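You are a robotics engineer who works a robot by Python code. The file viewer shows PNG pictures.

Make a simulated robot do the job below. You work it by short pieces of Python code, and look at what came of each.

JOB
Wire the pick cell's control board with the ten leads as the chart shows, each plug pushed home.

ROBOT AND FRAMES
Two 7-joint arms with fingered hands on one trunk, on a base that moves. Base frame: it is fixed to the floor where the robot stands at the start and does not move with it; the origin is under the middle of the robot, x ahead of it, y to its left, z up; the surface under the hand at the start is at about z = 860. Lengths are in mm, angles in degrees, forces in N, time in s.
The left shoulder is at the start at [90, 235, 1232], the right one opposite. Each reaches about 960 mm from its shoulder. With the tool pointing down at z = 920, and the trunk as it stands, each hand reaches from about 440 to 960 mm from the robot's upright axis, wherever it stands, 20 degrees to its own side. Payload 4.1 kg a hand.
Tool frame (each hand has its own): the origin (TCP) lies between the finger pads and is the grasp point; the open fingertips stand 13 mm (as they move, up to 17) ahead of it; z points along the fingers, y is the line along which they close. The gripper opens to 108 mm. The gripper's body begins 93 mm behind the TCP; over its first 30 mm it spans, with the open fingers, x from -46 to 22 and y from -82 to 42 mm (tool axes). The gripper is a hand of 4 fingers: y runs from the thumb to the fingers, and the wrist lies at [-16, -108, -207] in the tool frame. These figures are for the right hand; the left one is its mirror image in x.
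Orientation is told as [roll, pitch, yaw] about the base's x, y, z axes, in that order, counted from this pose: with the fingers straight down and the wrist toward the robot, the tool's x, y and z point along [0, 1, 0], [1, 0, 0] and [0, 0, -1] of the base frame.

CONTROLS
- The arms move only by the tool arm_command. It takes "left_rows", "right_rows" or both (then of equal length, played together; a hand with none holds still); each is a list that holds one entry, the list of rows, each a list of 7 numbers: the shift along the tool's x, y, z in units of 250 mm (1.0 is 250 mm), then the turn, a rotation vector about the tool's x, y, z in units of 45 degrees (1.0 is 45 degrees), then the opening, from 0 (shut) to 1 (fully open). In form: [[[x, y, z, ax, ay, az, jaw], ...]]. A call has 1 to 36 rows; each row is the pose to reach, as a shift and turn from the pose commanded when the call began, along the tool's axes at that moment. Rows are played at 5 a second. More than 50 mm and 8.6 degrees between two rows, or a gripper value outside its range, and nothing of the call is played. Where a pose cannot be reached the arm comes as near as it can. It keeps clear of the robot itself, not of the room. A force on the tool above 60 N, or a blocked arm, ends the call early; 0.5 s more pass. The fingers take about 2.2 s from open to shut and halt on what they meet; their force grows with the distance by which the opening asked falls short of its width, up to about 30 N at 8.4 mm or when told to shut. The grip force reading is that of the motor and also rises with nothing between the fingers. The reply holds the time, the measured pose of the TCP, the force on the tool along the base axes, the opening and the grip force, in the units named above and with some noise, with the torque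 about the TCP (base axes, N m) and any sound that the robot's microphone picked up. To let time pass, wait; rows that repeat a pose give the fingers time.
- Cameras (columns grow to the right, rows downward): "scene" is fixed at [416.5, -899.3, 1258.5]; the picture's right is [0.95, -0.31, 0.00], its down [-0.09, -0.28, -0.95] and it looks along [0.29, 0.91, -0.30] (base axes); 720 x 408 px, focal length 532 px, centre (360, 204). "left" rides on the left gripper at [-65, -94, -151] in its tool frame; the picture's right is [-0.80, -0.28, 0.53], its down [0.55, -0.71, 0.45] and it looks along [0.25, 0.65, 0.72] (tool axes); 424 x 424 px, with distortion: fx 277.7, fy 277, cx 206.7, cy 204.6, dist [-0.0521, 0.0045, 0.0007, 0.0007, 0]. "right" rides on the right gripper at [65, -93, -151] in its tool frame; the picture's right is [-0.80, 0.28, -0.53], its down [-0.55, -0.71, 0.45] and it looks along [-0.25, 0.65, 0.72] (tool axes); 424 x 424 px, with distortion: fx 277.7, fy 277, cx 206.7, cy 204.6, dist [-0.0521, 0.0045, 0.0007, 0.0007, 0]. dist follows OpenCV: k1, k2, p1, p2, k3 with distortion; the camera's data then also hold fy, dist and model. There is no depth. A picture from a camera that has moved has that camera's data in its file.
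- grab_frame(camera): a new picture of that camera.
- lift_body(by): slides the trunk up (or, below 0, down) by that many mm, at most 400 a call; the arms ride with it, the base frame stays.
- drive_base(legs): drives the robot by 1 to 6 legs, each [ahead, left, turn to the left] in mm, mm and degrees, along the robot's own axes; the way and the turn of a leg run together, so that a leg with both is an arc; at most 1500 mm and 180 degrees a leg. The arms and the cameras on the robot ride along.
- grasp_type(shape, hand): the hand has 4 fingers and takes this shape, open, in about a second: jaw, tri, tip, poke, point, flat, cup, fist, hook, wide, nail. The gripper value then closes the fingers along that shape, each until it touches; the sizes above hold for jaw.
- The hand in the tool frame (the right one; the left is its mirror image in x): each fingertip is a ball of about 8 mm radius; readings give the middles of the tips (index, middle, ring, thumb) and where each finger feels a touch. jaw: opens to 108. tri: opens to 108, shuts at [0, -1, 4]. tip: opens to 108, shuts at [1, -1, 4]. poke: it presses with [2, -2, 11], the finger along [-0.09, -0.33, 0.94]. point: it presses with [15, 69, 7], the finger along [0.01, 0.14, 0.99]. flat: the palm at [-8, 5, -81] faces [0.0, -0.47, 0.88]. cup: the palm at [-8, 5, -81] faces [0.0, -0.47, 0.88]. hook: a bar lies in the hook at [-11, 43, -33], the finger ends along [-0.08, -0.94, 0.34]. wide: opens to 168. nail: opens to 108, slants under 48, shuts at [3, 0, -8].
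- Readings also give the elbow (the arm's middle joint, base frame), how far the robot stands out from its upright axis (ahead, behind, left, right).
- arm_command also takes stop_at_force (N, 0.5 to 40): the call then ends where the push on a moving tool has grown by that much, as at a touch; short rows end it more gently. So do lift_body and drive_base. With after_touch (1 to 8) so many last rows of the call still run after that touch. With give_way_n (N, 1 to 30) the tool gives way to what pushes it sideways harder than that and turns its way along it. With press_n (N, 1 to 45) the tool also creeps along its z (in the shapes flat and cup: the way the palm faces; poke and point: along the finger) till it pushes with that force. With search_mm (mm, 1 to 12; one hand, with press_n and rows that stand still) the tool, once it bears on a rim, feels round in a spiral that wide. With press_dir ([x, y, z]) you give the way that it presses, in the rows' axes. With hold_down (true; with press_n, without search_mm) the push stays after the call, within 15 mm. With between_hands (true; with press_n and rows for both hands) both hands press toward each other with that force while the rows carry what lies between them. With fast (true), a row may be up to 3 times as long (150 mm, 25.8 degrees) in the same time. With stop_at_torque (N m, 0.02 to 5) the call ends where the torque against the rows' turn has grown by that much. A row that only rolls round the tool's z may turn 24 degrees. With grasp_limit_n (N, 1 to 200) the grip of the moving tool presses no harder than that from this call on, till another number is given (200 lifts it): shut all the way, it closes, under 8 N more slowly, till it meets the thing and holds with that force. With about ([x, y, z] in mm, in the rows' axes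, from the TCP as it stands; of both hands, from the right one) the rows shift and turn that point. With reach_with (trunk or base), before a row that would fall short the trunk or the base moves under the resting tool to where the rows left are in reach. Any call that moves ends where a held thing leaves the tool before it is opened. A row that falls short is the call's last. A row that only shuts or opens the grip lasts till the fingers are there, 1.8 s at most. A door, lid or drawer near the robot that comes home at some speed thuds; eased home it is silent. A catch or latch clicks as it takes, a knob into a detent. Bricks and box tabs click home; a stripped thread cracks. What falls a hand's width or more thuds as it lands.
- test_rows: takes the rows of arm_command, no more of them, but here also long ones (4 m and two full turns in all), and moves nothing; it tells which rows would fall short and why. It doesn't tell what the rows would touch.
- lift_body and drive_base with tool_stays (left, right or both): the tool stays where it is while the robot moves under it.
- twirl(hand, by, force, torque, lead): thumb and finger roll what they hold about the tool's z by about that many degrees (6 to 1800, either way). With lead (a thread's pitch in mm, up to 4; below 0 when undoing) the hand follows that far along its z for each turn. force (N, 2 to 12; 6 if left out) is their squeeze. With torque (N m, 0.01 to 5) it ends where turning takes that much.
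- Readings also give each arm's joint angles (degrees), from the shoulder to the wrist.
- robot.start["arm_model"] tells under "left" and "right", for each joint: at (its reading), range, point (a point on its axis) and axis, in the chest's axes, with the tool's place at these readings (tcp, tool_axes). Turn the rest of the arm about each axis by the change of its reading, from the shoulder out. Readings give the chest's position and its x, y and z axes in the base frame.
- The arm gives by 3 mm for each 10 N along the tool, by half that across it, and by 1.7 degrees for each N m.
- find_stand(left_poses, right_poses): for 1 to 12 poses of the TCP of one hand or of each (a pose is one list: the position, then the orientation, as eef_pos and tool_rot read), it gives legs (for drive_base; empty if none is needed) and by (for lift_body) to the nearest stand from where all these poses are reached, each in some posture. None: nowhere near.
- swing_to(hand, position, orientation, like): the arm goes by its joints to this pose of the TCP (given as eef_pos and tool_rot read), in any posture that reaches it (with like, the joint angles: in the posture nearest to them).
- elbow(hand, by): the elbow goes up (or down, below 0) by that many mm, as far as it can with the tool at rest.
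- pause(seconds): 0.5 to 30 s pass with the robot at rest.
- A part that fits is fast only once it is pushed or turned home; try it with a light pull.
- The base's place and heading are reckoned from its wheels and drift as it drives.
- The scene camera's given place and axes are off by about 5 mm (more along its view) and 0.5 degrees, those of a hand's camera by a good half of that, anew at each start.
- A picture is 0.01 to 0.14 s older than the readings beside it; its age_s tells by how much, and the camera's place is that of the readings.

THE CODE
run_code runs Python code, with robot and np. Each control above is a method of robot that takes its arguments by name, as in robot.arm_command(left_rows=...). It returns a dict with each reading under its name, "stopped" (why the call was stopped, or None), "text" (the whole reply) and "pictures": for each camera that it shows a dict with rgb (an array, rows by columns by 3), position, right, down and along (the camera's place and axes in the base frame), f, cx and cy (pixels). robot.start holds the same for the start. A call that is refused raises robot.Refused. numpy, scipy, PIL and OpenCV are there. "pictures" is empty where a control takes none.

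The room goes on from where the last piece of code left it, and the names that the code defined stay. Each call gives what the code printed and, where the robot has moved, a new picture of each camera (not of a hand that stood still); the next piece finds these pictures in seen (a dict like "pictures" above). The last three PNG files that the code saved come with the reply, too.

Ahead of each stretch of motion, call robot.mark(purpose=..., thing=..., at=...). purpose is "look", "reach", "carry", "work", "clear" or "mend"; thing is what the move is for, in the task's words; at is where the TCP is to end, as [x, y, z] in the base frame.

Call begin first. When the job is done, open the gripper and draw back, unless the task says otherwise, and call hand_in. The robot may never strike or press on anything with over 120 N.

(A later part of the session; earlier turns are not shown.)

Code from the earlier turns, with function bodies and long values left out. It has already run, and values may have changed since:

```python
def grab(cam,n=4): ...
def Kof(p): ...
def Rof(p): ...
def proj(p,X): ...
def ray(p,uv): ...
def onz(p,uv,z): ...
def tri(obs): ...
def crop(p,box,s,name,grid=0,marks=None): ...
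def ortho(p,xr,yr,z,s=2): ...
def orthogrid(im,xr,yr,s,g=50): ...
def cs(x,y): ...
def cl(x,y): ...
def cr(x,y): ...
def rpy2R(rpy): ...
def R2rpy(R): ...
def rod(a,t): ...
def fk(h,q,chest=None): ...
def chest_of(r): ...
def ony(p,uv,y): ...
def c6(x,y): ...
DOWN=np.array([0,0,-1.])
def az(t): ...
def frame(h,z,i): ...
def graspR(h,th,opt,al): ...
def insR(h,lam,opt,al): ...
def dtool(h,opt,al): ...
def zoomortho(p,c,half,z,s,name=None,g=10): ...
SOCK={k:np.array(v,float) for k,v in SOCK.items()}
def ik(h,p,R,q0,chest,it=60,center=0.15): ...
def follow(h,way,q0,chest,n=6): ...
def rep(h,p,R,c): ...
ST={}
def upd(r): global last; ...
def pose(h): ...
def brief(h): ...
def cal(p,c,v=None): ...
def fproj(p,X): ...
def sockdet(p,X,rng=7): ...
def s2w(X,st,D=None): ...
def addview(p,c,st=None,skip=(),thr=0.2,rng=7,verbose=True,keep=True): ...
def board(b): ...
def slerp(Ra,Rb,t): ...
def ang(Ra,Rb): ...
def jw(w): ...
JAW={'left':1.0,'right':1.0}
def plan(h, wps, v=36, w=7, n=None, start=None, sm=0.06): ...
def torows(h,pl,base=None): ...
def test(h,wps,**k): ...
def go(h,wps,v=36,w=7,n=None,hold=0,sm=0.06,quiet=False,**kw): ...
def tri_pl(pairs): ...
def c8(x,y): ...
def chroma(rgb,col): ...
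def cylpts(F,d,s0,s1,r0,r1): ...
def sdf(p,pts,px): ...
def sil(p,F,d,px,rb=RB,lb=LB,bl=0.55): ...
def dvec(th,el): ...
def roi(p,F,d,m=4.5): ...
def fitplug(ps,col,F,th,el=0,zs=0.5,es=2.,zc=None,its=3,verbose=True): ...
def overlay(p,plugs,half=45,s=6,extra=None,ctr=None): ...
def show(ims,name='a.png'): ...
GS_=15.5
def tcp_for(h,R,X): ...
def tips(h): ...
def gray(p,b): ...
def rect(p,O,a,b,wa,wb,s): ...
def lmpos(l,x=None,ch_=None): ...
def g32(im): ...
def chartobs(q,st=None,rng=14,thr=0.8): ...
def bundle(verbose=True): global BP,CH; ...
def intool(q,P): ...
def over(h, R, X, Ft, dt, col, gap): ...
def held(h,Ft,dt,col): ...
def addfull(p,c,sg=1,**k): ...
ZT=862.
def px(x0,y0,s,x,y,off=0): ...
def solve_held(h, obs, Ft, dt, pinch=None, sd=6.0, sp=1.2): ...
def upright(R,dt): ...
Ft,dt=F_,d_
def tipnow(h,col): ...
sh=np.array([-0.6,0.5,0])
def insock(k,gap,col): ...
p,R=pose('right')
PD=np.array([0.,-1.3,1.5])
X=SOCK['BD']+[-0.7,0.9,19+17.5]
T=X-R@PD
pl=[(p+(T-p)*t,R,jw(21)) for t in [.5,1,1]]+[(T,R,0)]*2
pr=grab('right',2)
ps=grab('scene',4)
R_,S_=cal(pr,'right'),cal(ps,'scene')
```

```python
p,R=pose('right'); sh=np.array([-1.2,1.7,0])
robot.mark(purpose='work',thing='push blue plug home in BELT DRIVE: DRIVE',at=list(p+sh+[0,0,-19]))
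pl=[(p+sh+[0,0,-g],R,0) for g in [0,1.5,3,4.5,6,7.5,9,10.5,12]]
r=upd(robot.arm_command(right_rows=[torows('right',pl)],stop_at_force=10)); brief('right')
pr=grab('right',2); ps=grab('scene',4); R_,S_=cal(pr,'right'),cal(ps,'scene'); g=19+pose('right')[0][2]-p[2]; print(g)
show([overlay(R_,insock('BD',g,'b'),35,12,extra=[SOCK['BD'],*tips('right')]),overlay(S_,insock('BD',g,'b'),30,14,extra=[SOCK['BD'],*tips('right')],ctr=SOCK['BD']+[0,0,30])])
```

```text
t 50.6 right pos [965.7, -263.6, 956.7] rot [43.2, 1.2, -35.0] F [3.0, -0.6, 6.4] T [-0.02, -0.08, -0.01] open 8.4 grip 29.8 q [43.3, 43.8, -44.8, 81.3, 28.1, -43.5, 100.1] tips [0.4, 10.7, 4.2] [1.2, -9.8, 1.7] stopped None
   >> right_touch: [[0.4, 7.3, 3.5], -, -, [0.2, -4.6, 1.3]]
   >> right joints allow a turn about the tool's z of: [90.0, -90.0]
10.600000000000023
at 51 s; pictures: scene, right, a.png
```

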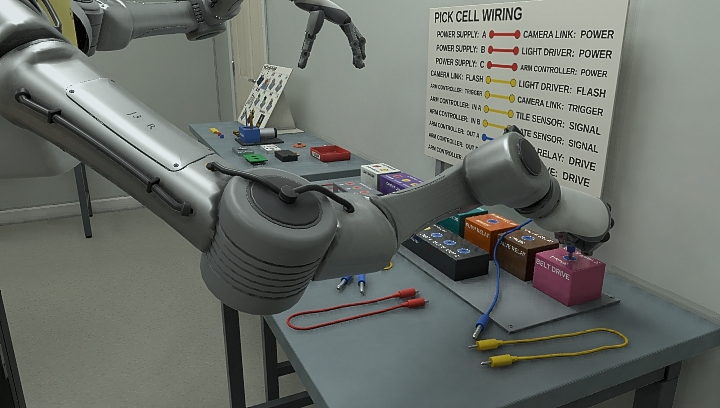

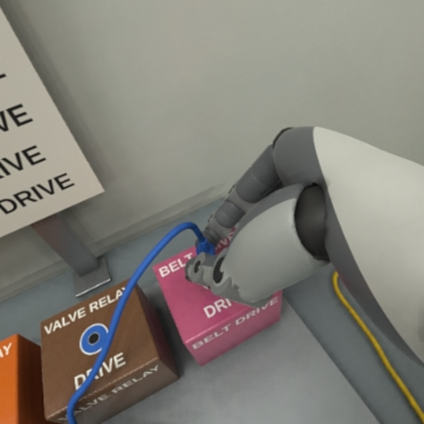

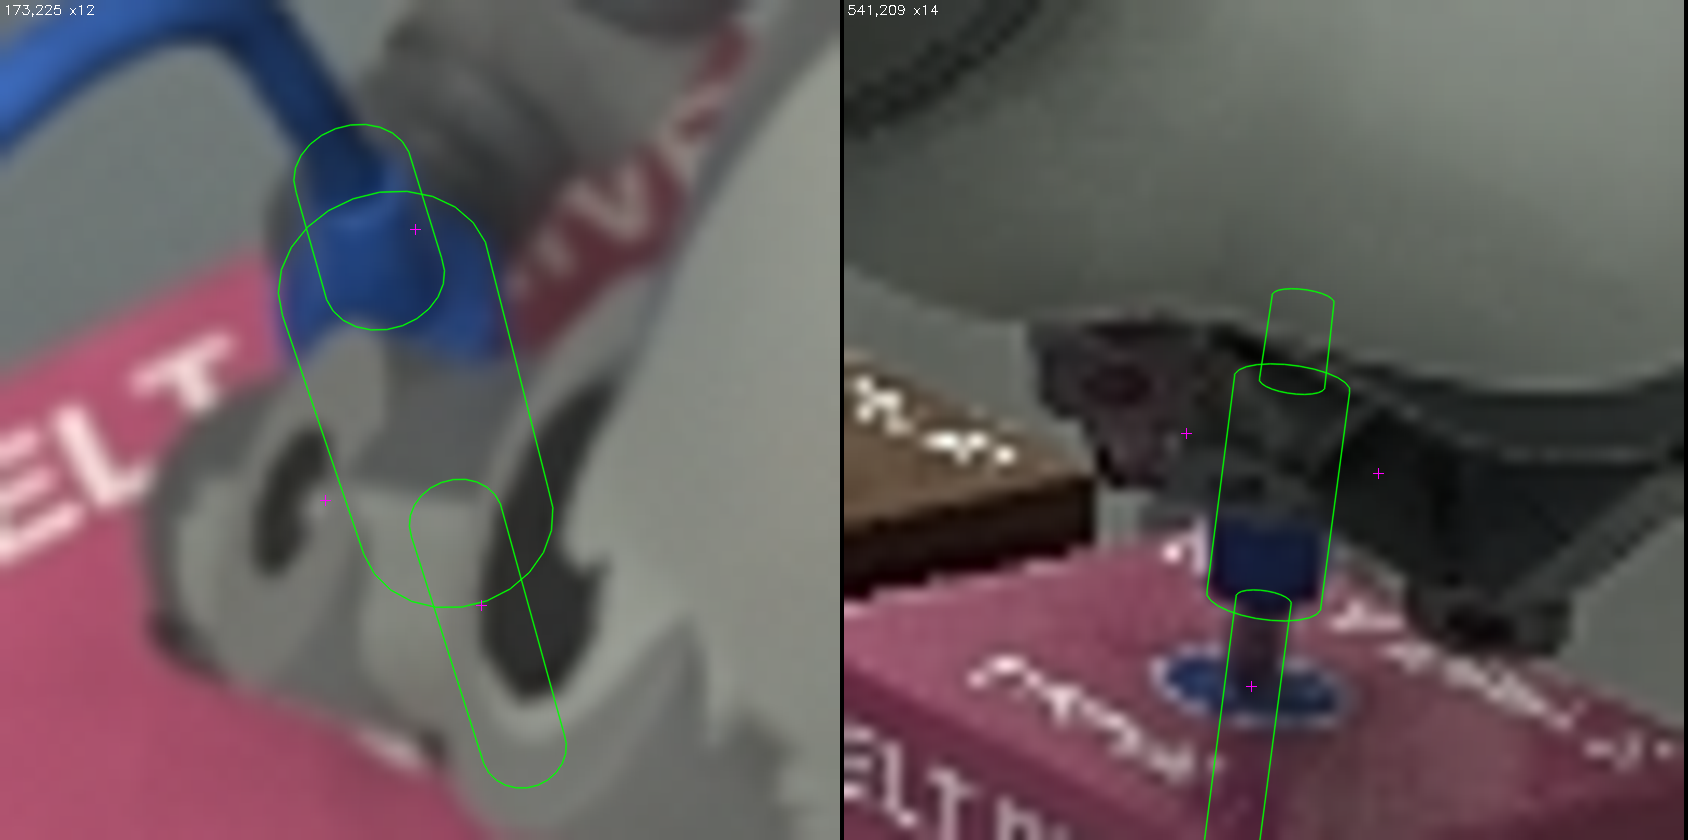

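```python
p1,R=pose('right')
rows=[list(np.r_[R.T@np.array([0.04*g,0,-g])/250,0,0,0,0]) for g in np.arange(1,12)*1.6]
r=upd(robot.arm_command(right_rows=[rows],stop_at_force=12)); brief('right')
pr=grab('right',2); ps=grab('scene',4); R_,S_=cal(pr,'right'),cal(ps,'scene'); g=20.5+pose('right')[0][2]-p[2]; print(g)
show([overlay(R_,insock('BD',g,'b'),35,12,extra=[SOCK['BD'],*tips('right')]),overlay(S_,insock('BD',g,'b'),30,14,extra=[SOCK['BD'],*tips('right')],ctr=SOCK['BD']+[0,0,30])])
```

```text
t 53.6 right pos [968.4, -253.1, 939.1] rot [43.2, 1.5, -34.7] F [7.1, 12.3, -0.1] T [-0.03, 0.02, 0.04] open 6.4 grip 30.1 q [42.7, 41.9, -44.7, 79.4, 26.9, -42.2, 99.8] tips [1.9, 4.5, 2.0] [3.4, -0.9, 0.0] stopped stopped in row 11 (right hand): the force on the tool changed by as much as was asked; the commanded pose now lies on the row's line, as far along as the tool got
   >> right_touch: [[-0.3, 12.7, -17.4], -, -, -]
   >> right joints allow a turn about the tool's z of: [90.0, -90.0]
   >> heard: snap
   >> stopped in row 11 (right hand): the force on the tool changed by as much as was asked; the commanded pose now lies on the row's line, as far along as the tool got
-5.5
at 54 s; pictures: scene, right, a.png
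```

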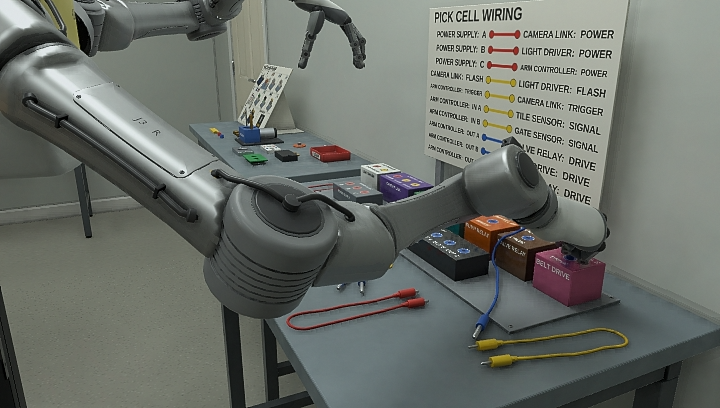

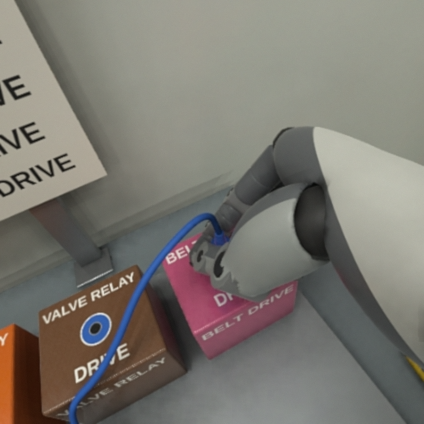

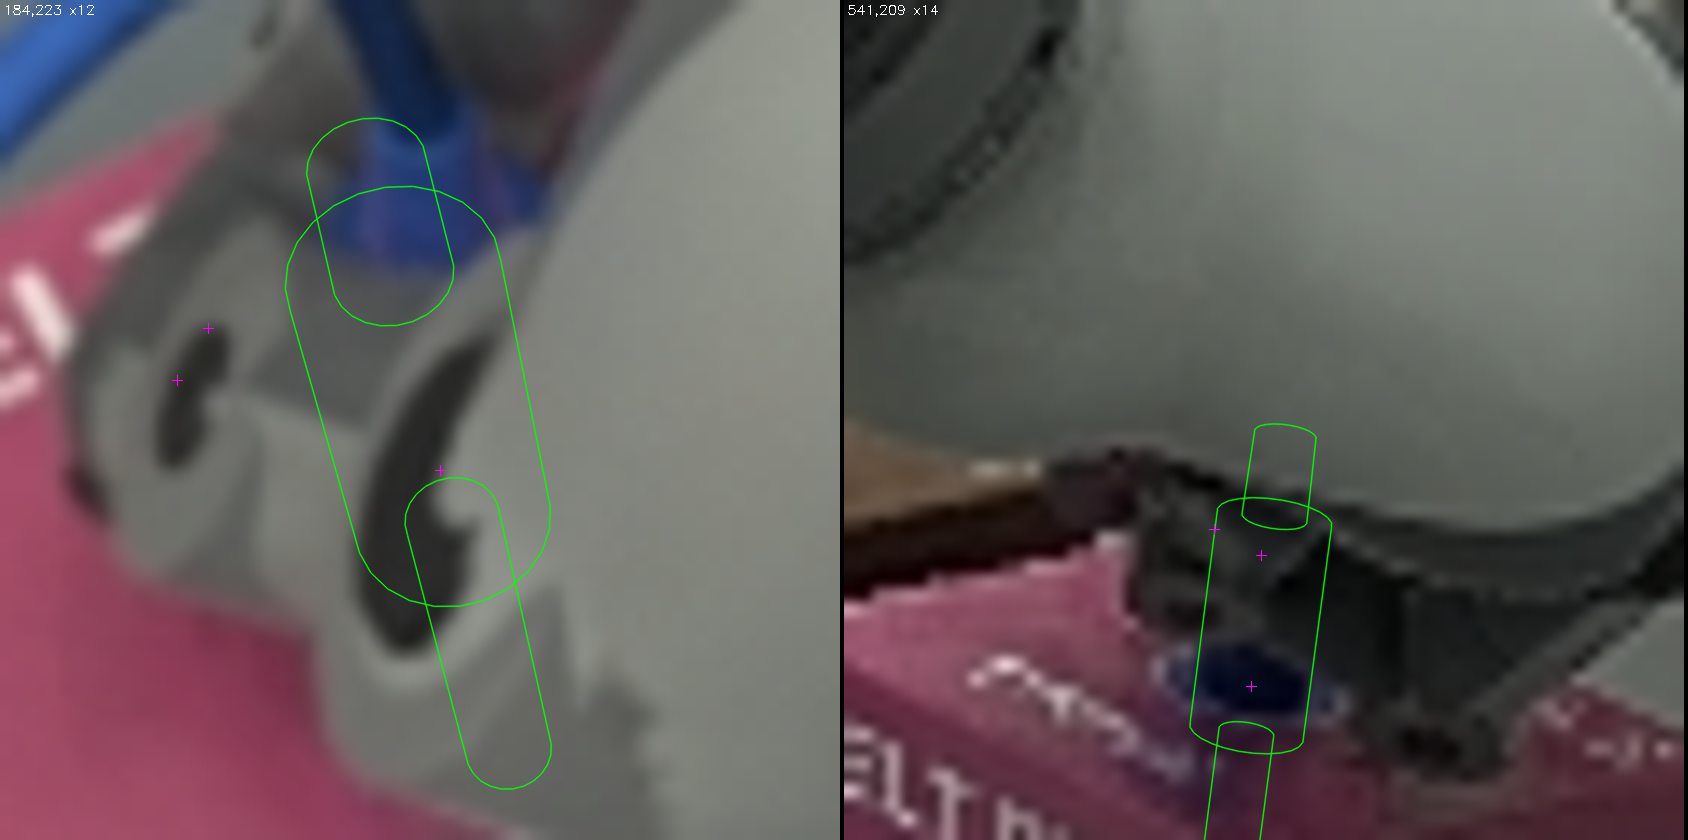

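```python
def rel(h,lst,**kw):
    # lst: (world shift, jaw) relative to the commanded pose
    R=pose(h)[1]; rows=[[float(a) for a in np.r_[R.T@np.array(s,float)/250,0,0,0,j]] for s,j in lst]
    r=upd(robot.arm_command(**{h+'_rows':[rows]},**kw)); JAW[h]=lst[-1][1]; return r
l=az(235)
robot.mark(purpose='clear',thing='blue plug in BELT DRIVE: DRIVE',at=list(pose('right')[0]+l*45+[0,0,40]))
r=rel('right',[([0,0,5],jw(24)),([0,0,6],jw(24)),(l*8+[0,0,9],jw(24)),(l*22+[0,0,16],jw(24)),(l*38+[0,0,30],jw(24)),(l*50+[0,0,45],jw(24))]); brief('right')
pr=grab('right',2); ps=grab('scene',4); R_,S_=cal(pr,'right'),cal(ps,'scene')
show([overlay(R_,insock('BD',0,'b'),35,12,extra=[SOCK['BD']]),overlay(S_,insock('BD',0,'b'),30,14,extra=[SOCK['BD']],ctr=SOCK['BD']+[0,0,30])])
```

```text
t 55.3 right pos [936.2, -304.1, 986.9] rot [43.3, 1.5, -35.1] F [0.9, 0.5, 0.1] T [0.01, -0.02, 0.03] open 26.1 grip 0.0 q [39.9, 50.9, -41.4, 89.8, 32.2, -45.8, 98.9] tips [0.1, 19.2, 4.5] [-0.9, -19.8, 2.1] stopped None
   >> right joints allow a turn about the tool's z of: [110.0, -100.0]
at 55 s; pictures: scene, right, a.png
```

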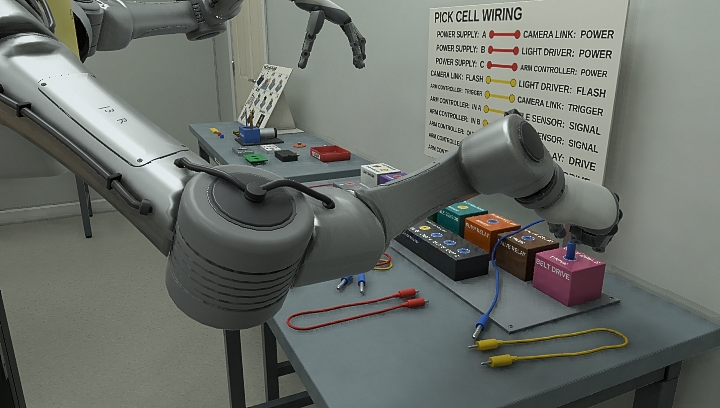

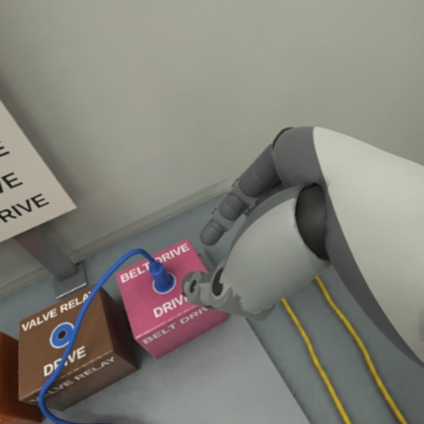

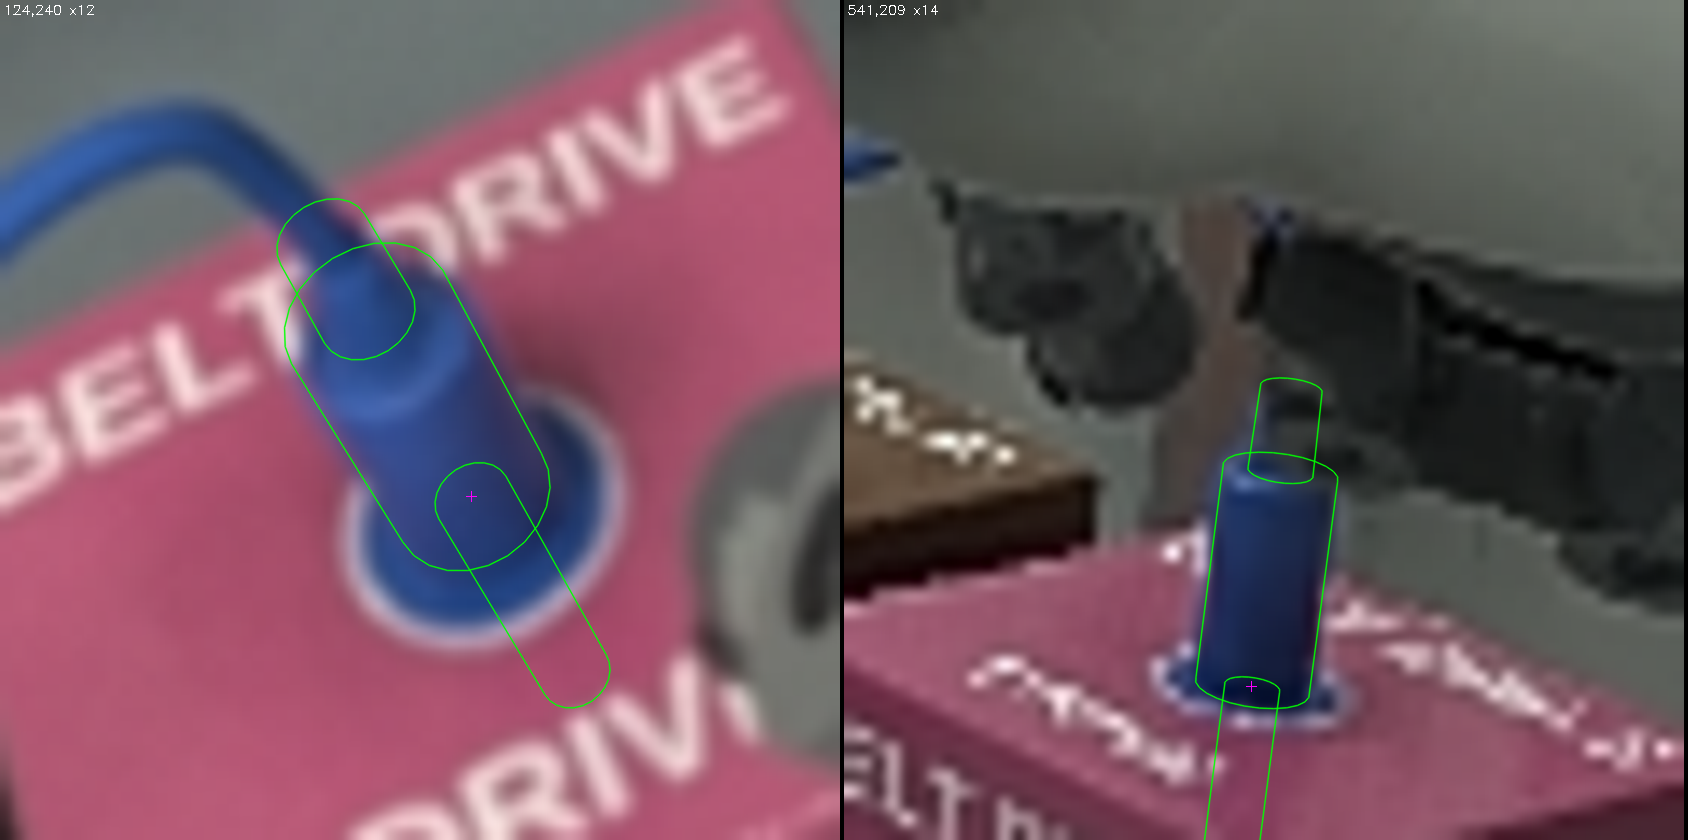

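```python
DONE={'BD':'b'}
g=onz(S_,[(479,329)],868)[0]; print(g)
Fa,ta,ea=fitplug([S_],'b',g,-125,zs=.5,es=8)
pL=grab('left',2); L_=cal(pL,'left'); print(fproj(L_,Fa),fproj(R_,Fa))
show([overlay(S_,[(Fa,dvec(ta,ea),'b')],30,14),crop(S_,(420,200,620,380),5,'b.png')])
```

```text
[ 776.4 -322.2  868. ]
plug F [ 784.5 -312.5  868.6] th -134.3 el 2.6 dr [-0.1] rms 0.24
[[623.3  92.6]] [[318.1 521. ]]
at 55 s; pictures: b.png, a.png
```

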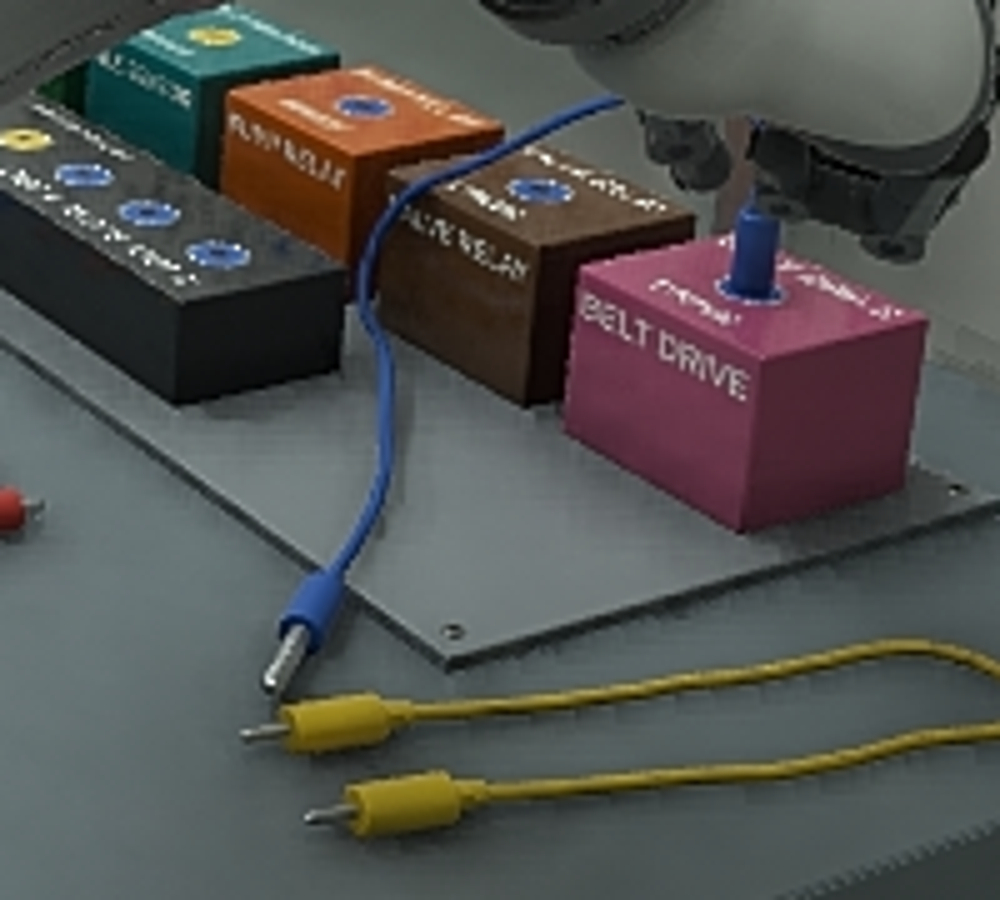

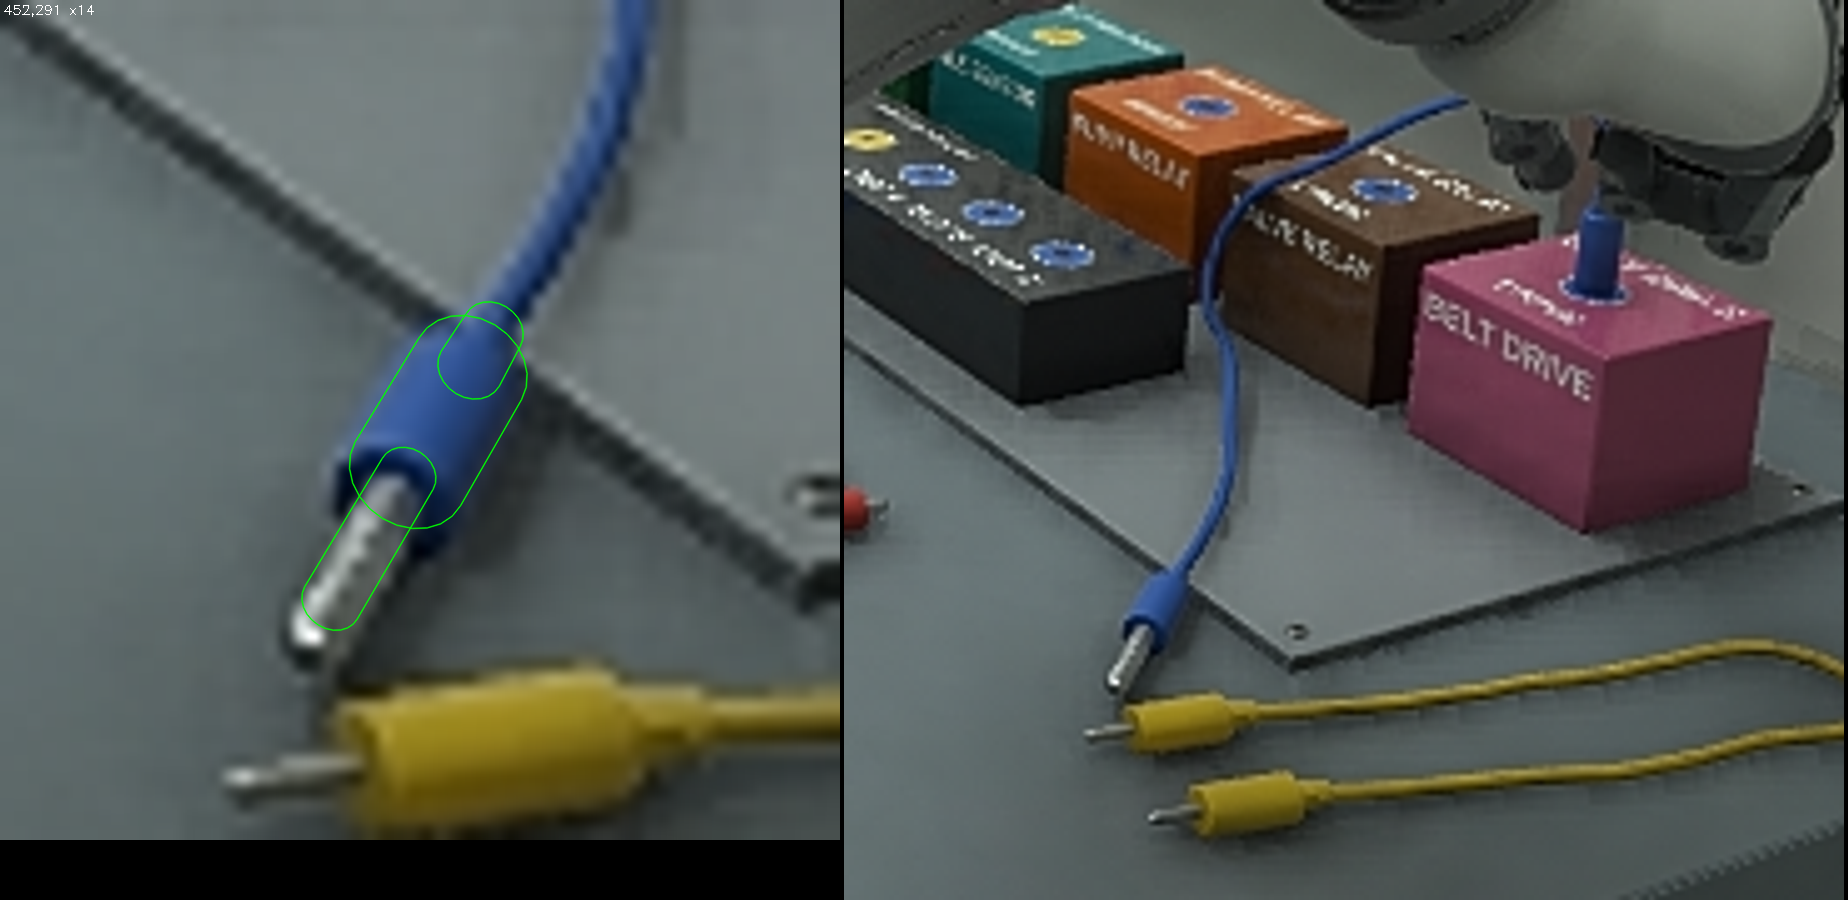

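```python
AL=52; OPT='B'
Rg=graspR('right',-135,'B',AL); G=np.array([783,-314,868.])-GS_*az(-135)
T=tcp_for('right',Rg,G); p,R=pose('right')
wps=[(np.array([860,-325,1000.]),slerp(R,Rg,.3),jw(22)),(T+[0,-5,75],slerp(R,Rg,.85),jw(22)),(T+[0,0,30],Rg,jw(22))]
pl=test('right',wps,v=30,w=6.5)
test('right',wps+[(T,Rg,jw(20))],v=30,w=6.5)
q,e,w_,mg,pts=follow('right',[(a,b) for a,b,c in wps]+[(T,Rg)],ST['right_joint angles'],chest_of(ST)); print(q,e,pts[3],pts[5],T+Rg@[65,-93,-151])
```

```text
15 rows: every row is in reach
right fingertips at the last pose, as now bent (base frame): [[808.0, -317.0, 897.0], [810.0, -282.0, 947.0], [802.0, -285.0, 964.0], [780.0, -290.0, 899.0]]
16 rows: every row is in reach
right fingertips at the last pose, as now bent (base frame): [[808.0, -317.0, 867.0], [810.0, -282.0, 917.0], [802.0, -285.0, 934.0], [780.0, -290.0, 869.0]]
[  75.3   34.6 -103.5   77.6   61.   -98.5   98.5] 7.648048243384578e-13 [ 578.7 -345.8 1210.5] [ 800.7 -144.2 1043.5] [ 832.4 -134.1  949.3]
at 55 s; pictures: scene
```

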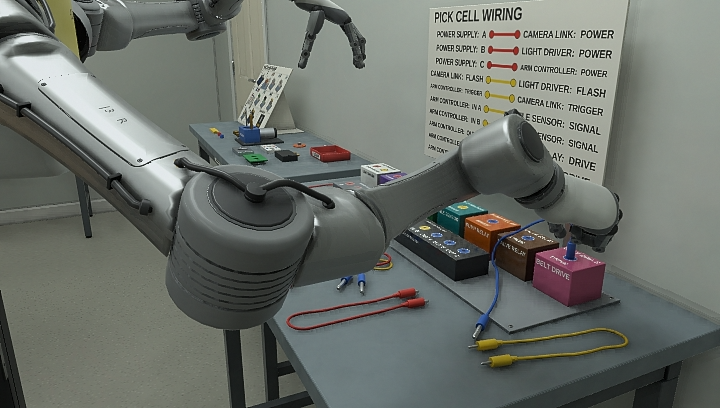

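```python
robot.mark(purpose='reach',thing='blue lead, second plug',at=list(T))
r=go('right',wps,v=30,w=6.5,hold=1); print(ST['right_elbow'])
def look(h,n=3,ns=4):
    global pr,ps,R_,S_
    pr=grab(h,n); ps=grab('scene',ns); R_,S_=cal(pr,h),cal(ps,'scene')
look('right')
Fa,ta,ea=fitplug([R_,S_],'b',[782,-315,868],-135,zs=2,es=8)
Fb,tb,eb=fitplug([R_],'b',Fa,ta,zs=.5,es=4)
show([overlay(R_,[(Fa,dvec(ta,ea),'b')],50,8,extra=tips('right')),overlay(S_,[(Fa,dvec(ta,ea),'b')],30,14,extra=tips('right'))])
```

```text
t 58.9 right pos [796.2, -302.2, 900.6] rot [-38.4, 0.0, -45.1] F [0.3, -0.4, -0.1] T [0.02, -0.01, 0.01] open 25.1 grip 0.1 q [68.0, 37.1, -86.7, 80.9, 49.5, -110.1, 92.1] tips [1.4, 19.0, 4.0] [-0.9, -19.8, 2.1] stopped None
   >> right joints allow a turn about the tool's z of: [50.0, -130.0]
   err [ 0.  -0.4  0.3] ang 0.4
[559.7, -371.7, 1179.0]
plug F [ 780.6 -316.6  869.4] th -135.9 el -1.5 dr [0.  0.1] rms 0.13
plug F [ 780.  -319.3  867.6] th -135.4 el -2.0 dr [0.1] rms 0.07
at 59 s; pictures: scene, right, a.png
```

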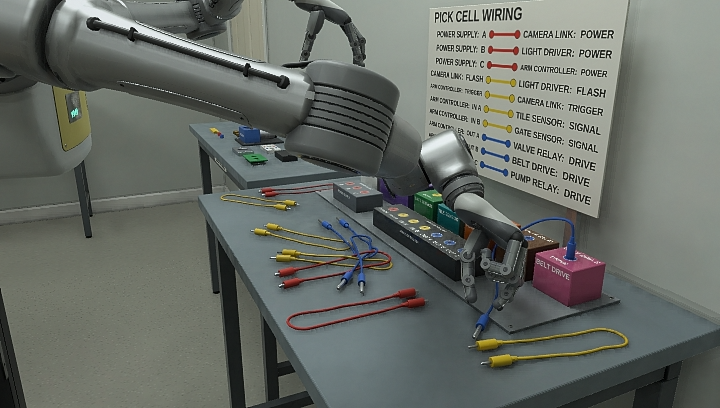

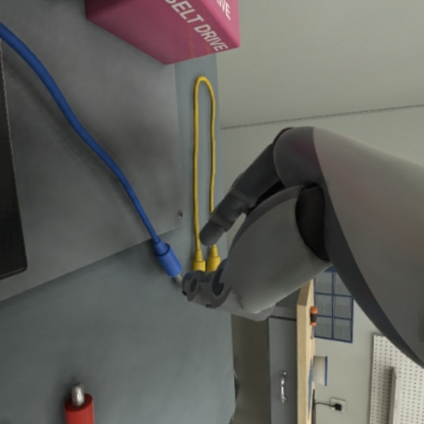

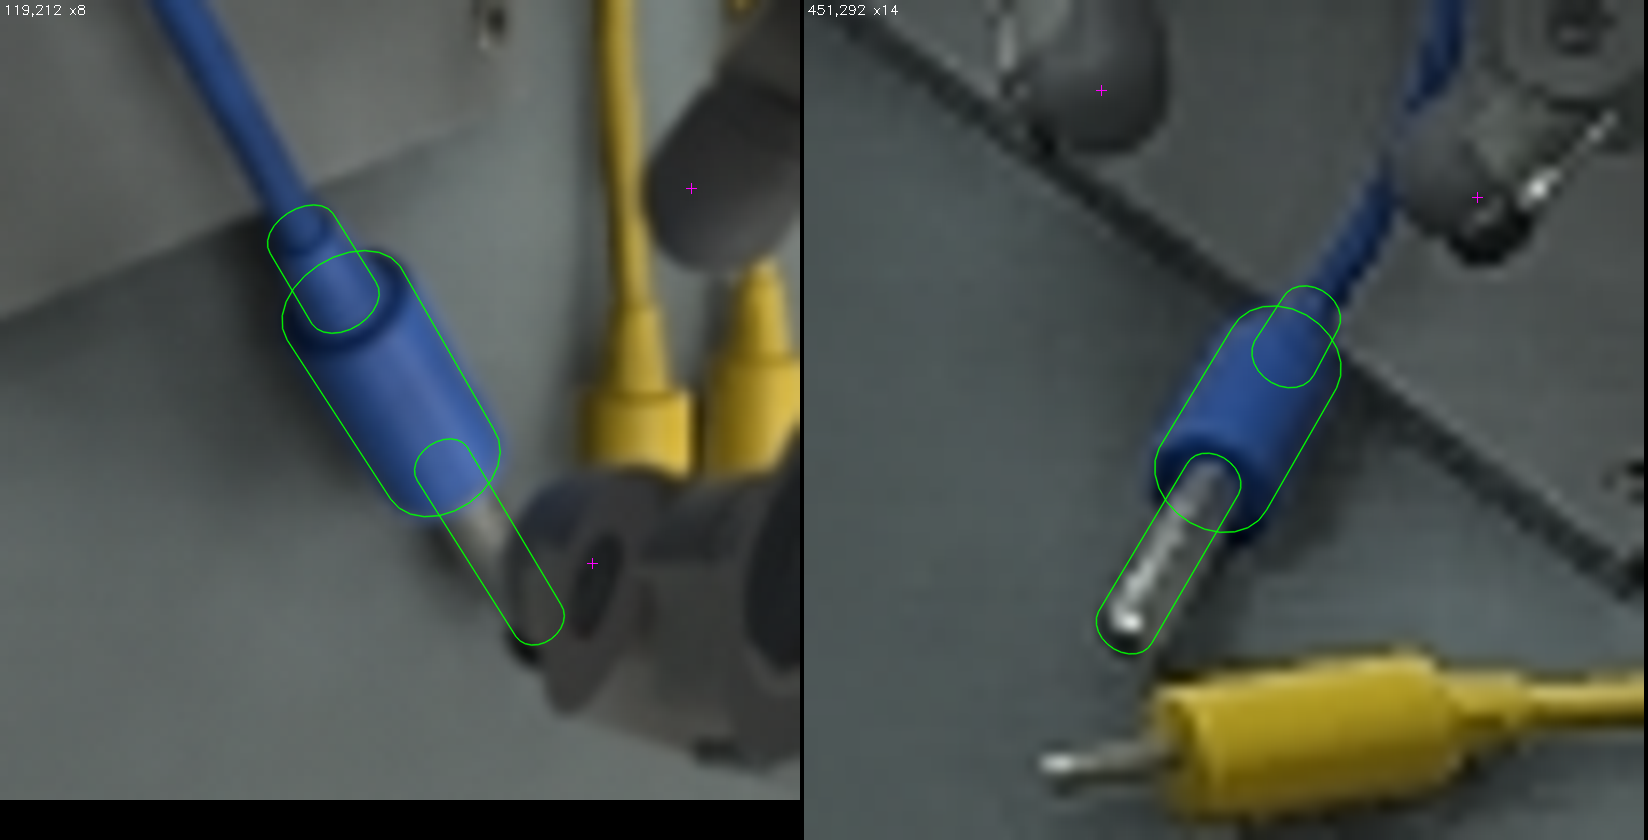

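```python
def pick(h,F,th,opt,al,s=15.5,w=18,press=5,el=0,side=0,zc=None,R=None,limit=30):
    Rg=graspR(h,th,opt,al) if R is None else R
    G=np.array(F,float)-s*dvec(th,el)+Rg[:,1]*side; G[2]=(ZT+7.5) if zc is None else zc
    T=tcp_for(h,Rg,G); p,Rn=pose(h)
    go(h,[(T+[0,0,12],Rg,jw(w)),(T,Rg,jw(w))],v=9,w=3,quiet=True,stop_at_force=6)
    print('down',pose(h)[0]-T,ST[h+'_ft_force'],ST['stopped'])
    dn=[float(a) for a in Rg.T@DOWN]
    r=upd(robot.arm_command(**{h+'_rows':[[[0,0,0,0,0,0,jw(w)]]*3+[[0,0,0,0,0,0,0.]]*2]},press_n=press,press_dir=dn,grasp_limit_n=limit)); JAW[h]=0
    brief(h); print('rel T',pose(h)[0]-T,'tips',tips(h).ravel())
    return T
T=pick('right',[780.5,-317,869],-135.7,'B',AL)
look('right',2,3)
show([overlay(R_,[(Fa,dvec(ta,ea),'b')],35,12,extra=tips('right')),overlay(S_,[(Fa,dvec(ta,ea),'b')],30,14,extra=tips('right'))])
```

```text
down [0.5 0.4 0. ] [-0.2, 0.2, 1.0] None
t 62.1 right pos [794.6, -303.9, 872.8] rot [-38.1, 0.1, -45.5] F [0.3, -0.4, 6.5] T [0.0, 0.05, -0.01] open 3.2 grip 16.0 q [66.9, 35.6, -88.9, 77.9, 49.6, -106.9, 93.2] tips [1.1, 13.6, 4.8] [0.4, -13.0, 3.6] stopped None
   >> right_touch: [[3.2, 12.5, 11.2], -, -, [3.1, -14.1, 12.3]]
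   >> right joints allow a turn about the tool's z of: [50.0, -130.0]
rel T [0.8 1.1 1. ] tips [ 802.6 -315.1  868.3  784.1 -296.   869.7]
at 62 s; pictures: scene, right, a.png
```

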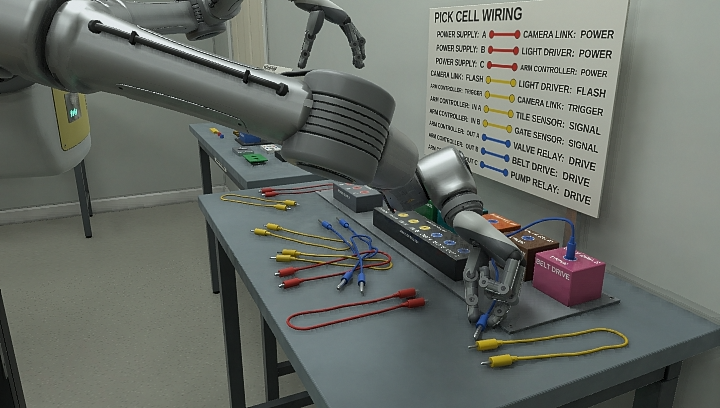

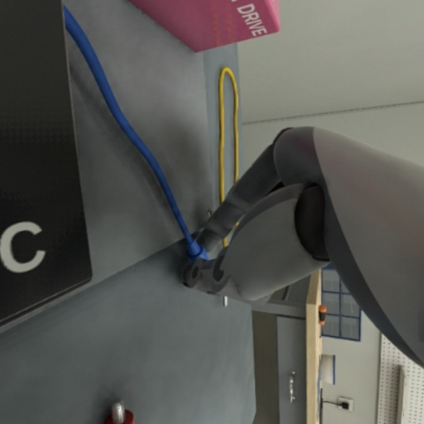

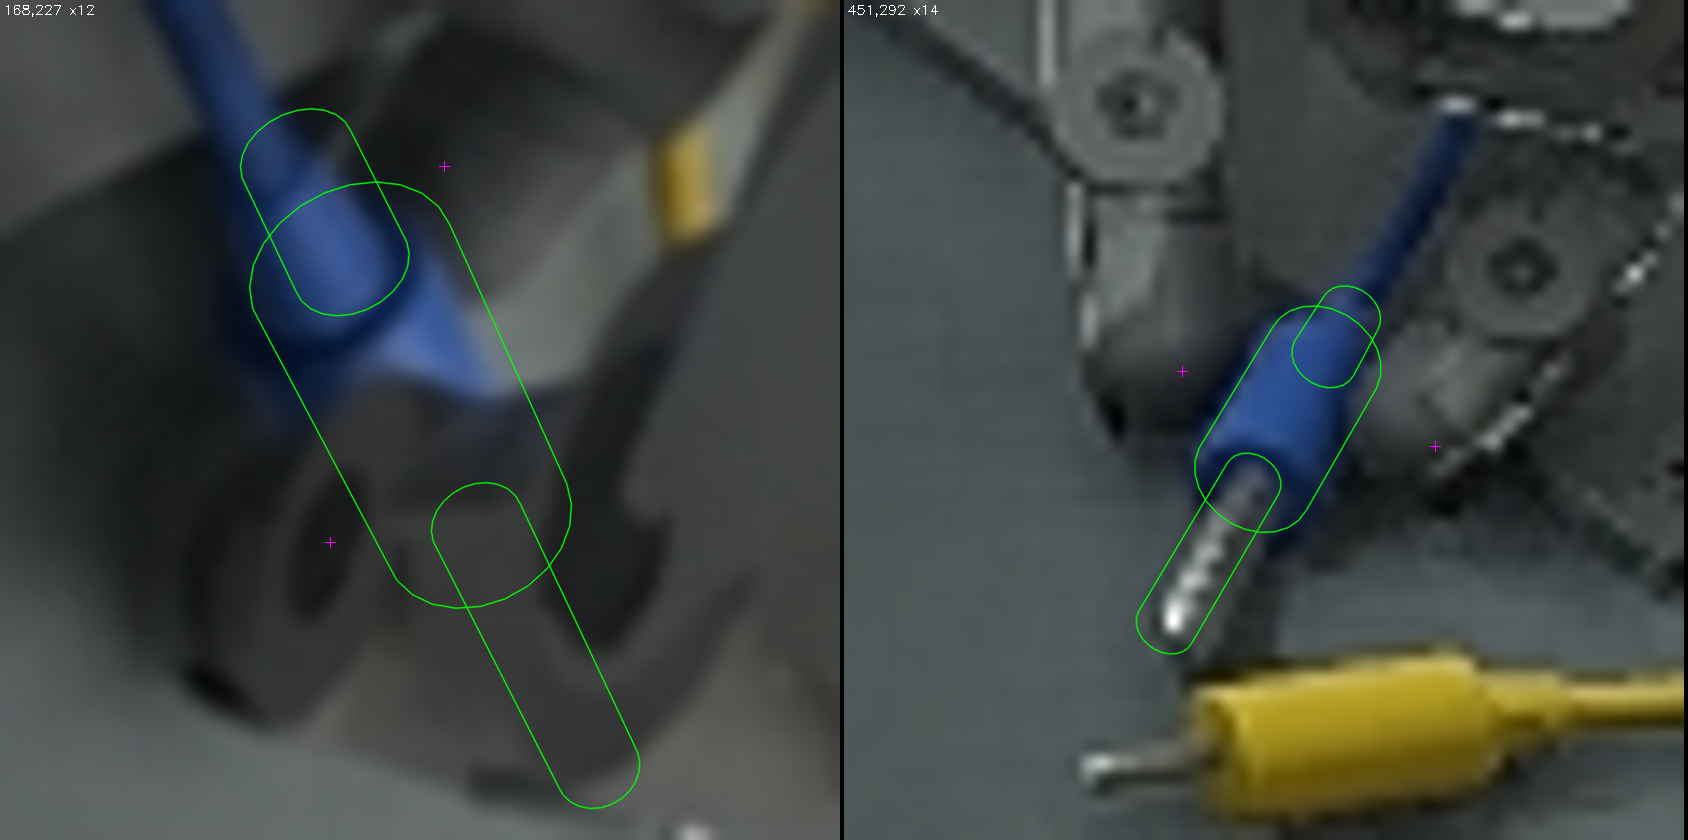

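```python
r=robot.grab_frame(camera='right'); print(r['text'][:1500]); print(r.keys())
```

```text
taken
dict_keys(['stopped', 'text', 'taken', 'pictures'])
at 62 s; pictures: none, as the robot has not moved
```

```python
r=upd(robot.pause(seconds=0.5)); brief('right'); print('rel T',pose('right')[0]-T,tips('right').ravel())
look('right',2,3)
show([overlay(R_,[(Fa,dvec(ta,ea),'b')],35,12,extra=tips('right')),overlay(S_,[(Fa,dvec(ta,ea),'b')],30,14,extra=tips('right'))])
```

```text
t 62.6 right pos [795.0, -303.9, 872.7] rot [-38.1, 0.3, -45.6] F [-1.0, 0.4, 6.6] T [0.0, 0.03, 0.03] open 6.4 grip 29.7 q [66.9, 35.6, -88.9, 77.9, 49.7, -106.8, 93.1] tips [1.4, 9.4, 3.5] [1.2, -11.2, 3.3] stopped None
   >> right_touch: [[2.3, 6.1, 5.5], -, -, [2.1, -6.5, 5.5]]
rel T [1.2 1.1 0.9] [ 800.8 -311.3  869.   786.4 -296.6  869.4]
at 63 s; pictures: scene, a.png
```

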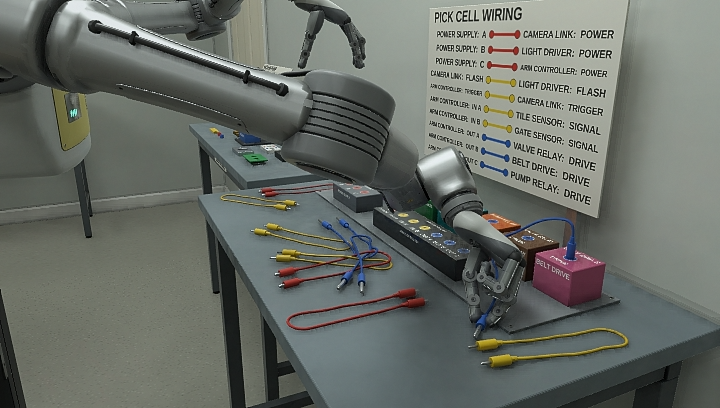

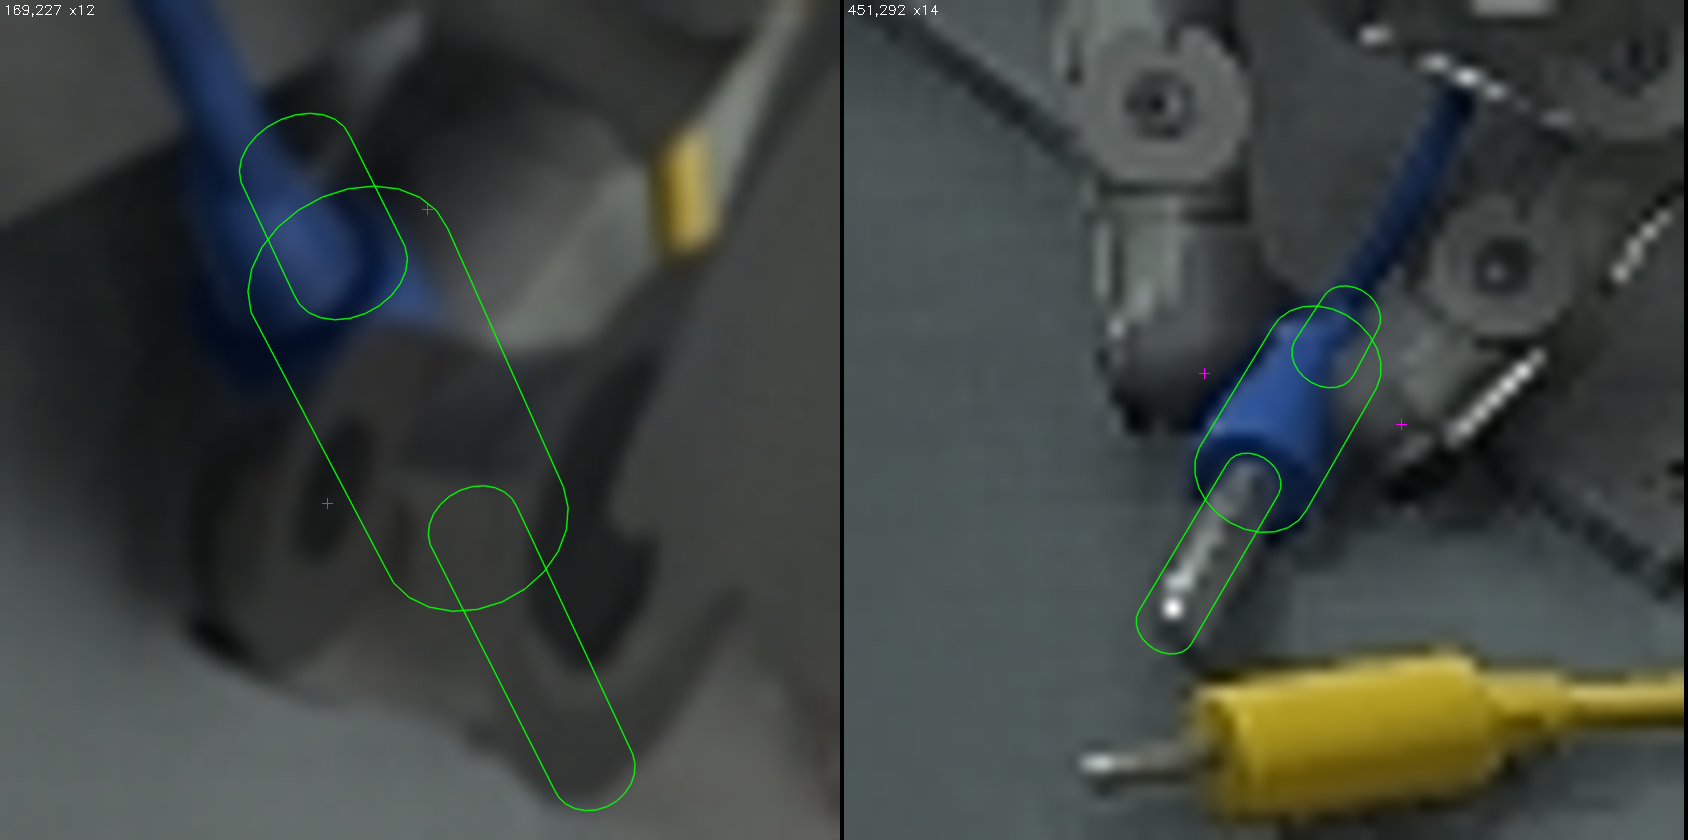

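```python
p,R=pose('right'); Ft=R.T@(Fa-p); dt=R.T@dvec(ta,ea); print(Ft,dt*100)
robot.mark(purpose='carry',thing='blue lead, second plug, to ARM CONTROLLER: OUT B',at=list(SOCK['AOB']+[0,0,50]))
r=go('right',[(p+[0,0,20],R,0),(p+[-10,10,60],R,0)],v=14)
look('right',2,3)
show([overlay(R_,held('right',Ft,dt,'b'),35,12,extra=tips('right')),overlay(S_,held('right',Ft,dt,'b'),30,14,extra=tips('right'))])
```

```text
[-13.   -1.   14.5] [-77.   -0.4  63.8]
t 65.0 right pos [785.2, -295.1, 931.1] rot [-37.9, 0.0, -45.4] F [-0.3, 0.3, 0.5] T [0.02, 0.0, 0.03] open 7.0 grip 13.7 q [76.1, 40.3, -94.8, 88.2, 59.8, -108.6, 98.7] tips [0.9, 11.1, 3.4] [1.2, -11.2, 3.3] stopped None
   >> right_touch: [[2.2, 7.2, 4.9], -, -, [2.0, -4.6, 4.8]]
   >> right joints allow a turn about the tool's z of: [60.0, -150.0]
   err [ 0.2 -1.2 -1.6] ang 0.4
at 65 s; pictures: scene, right, a.png
```

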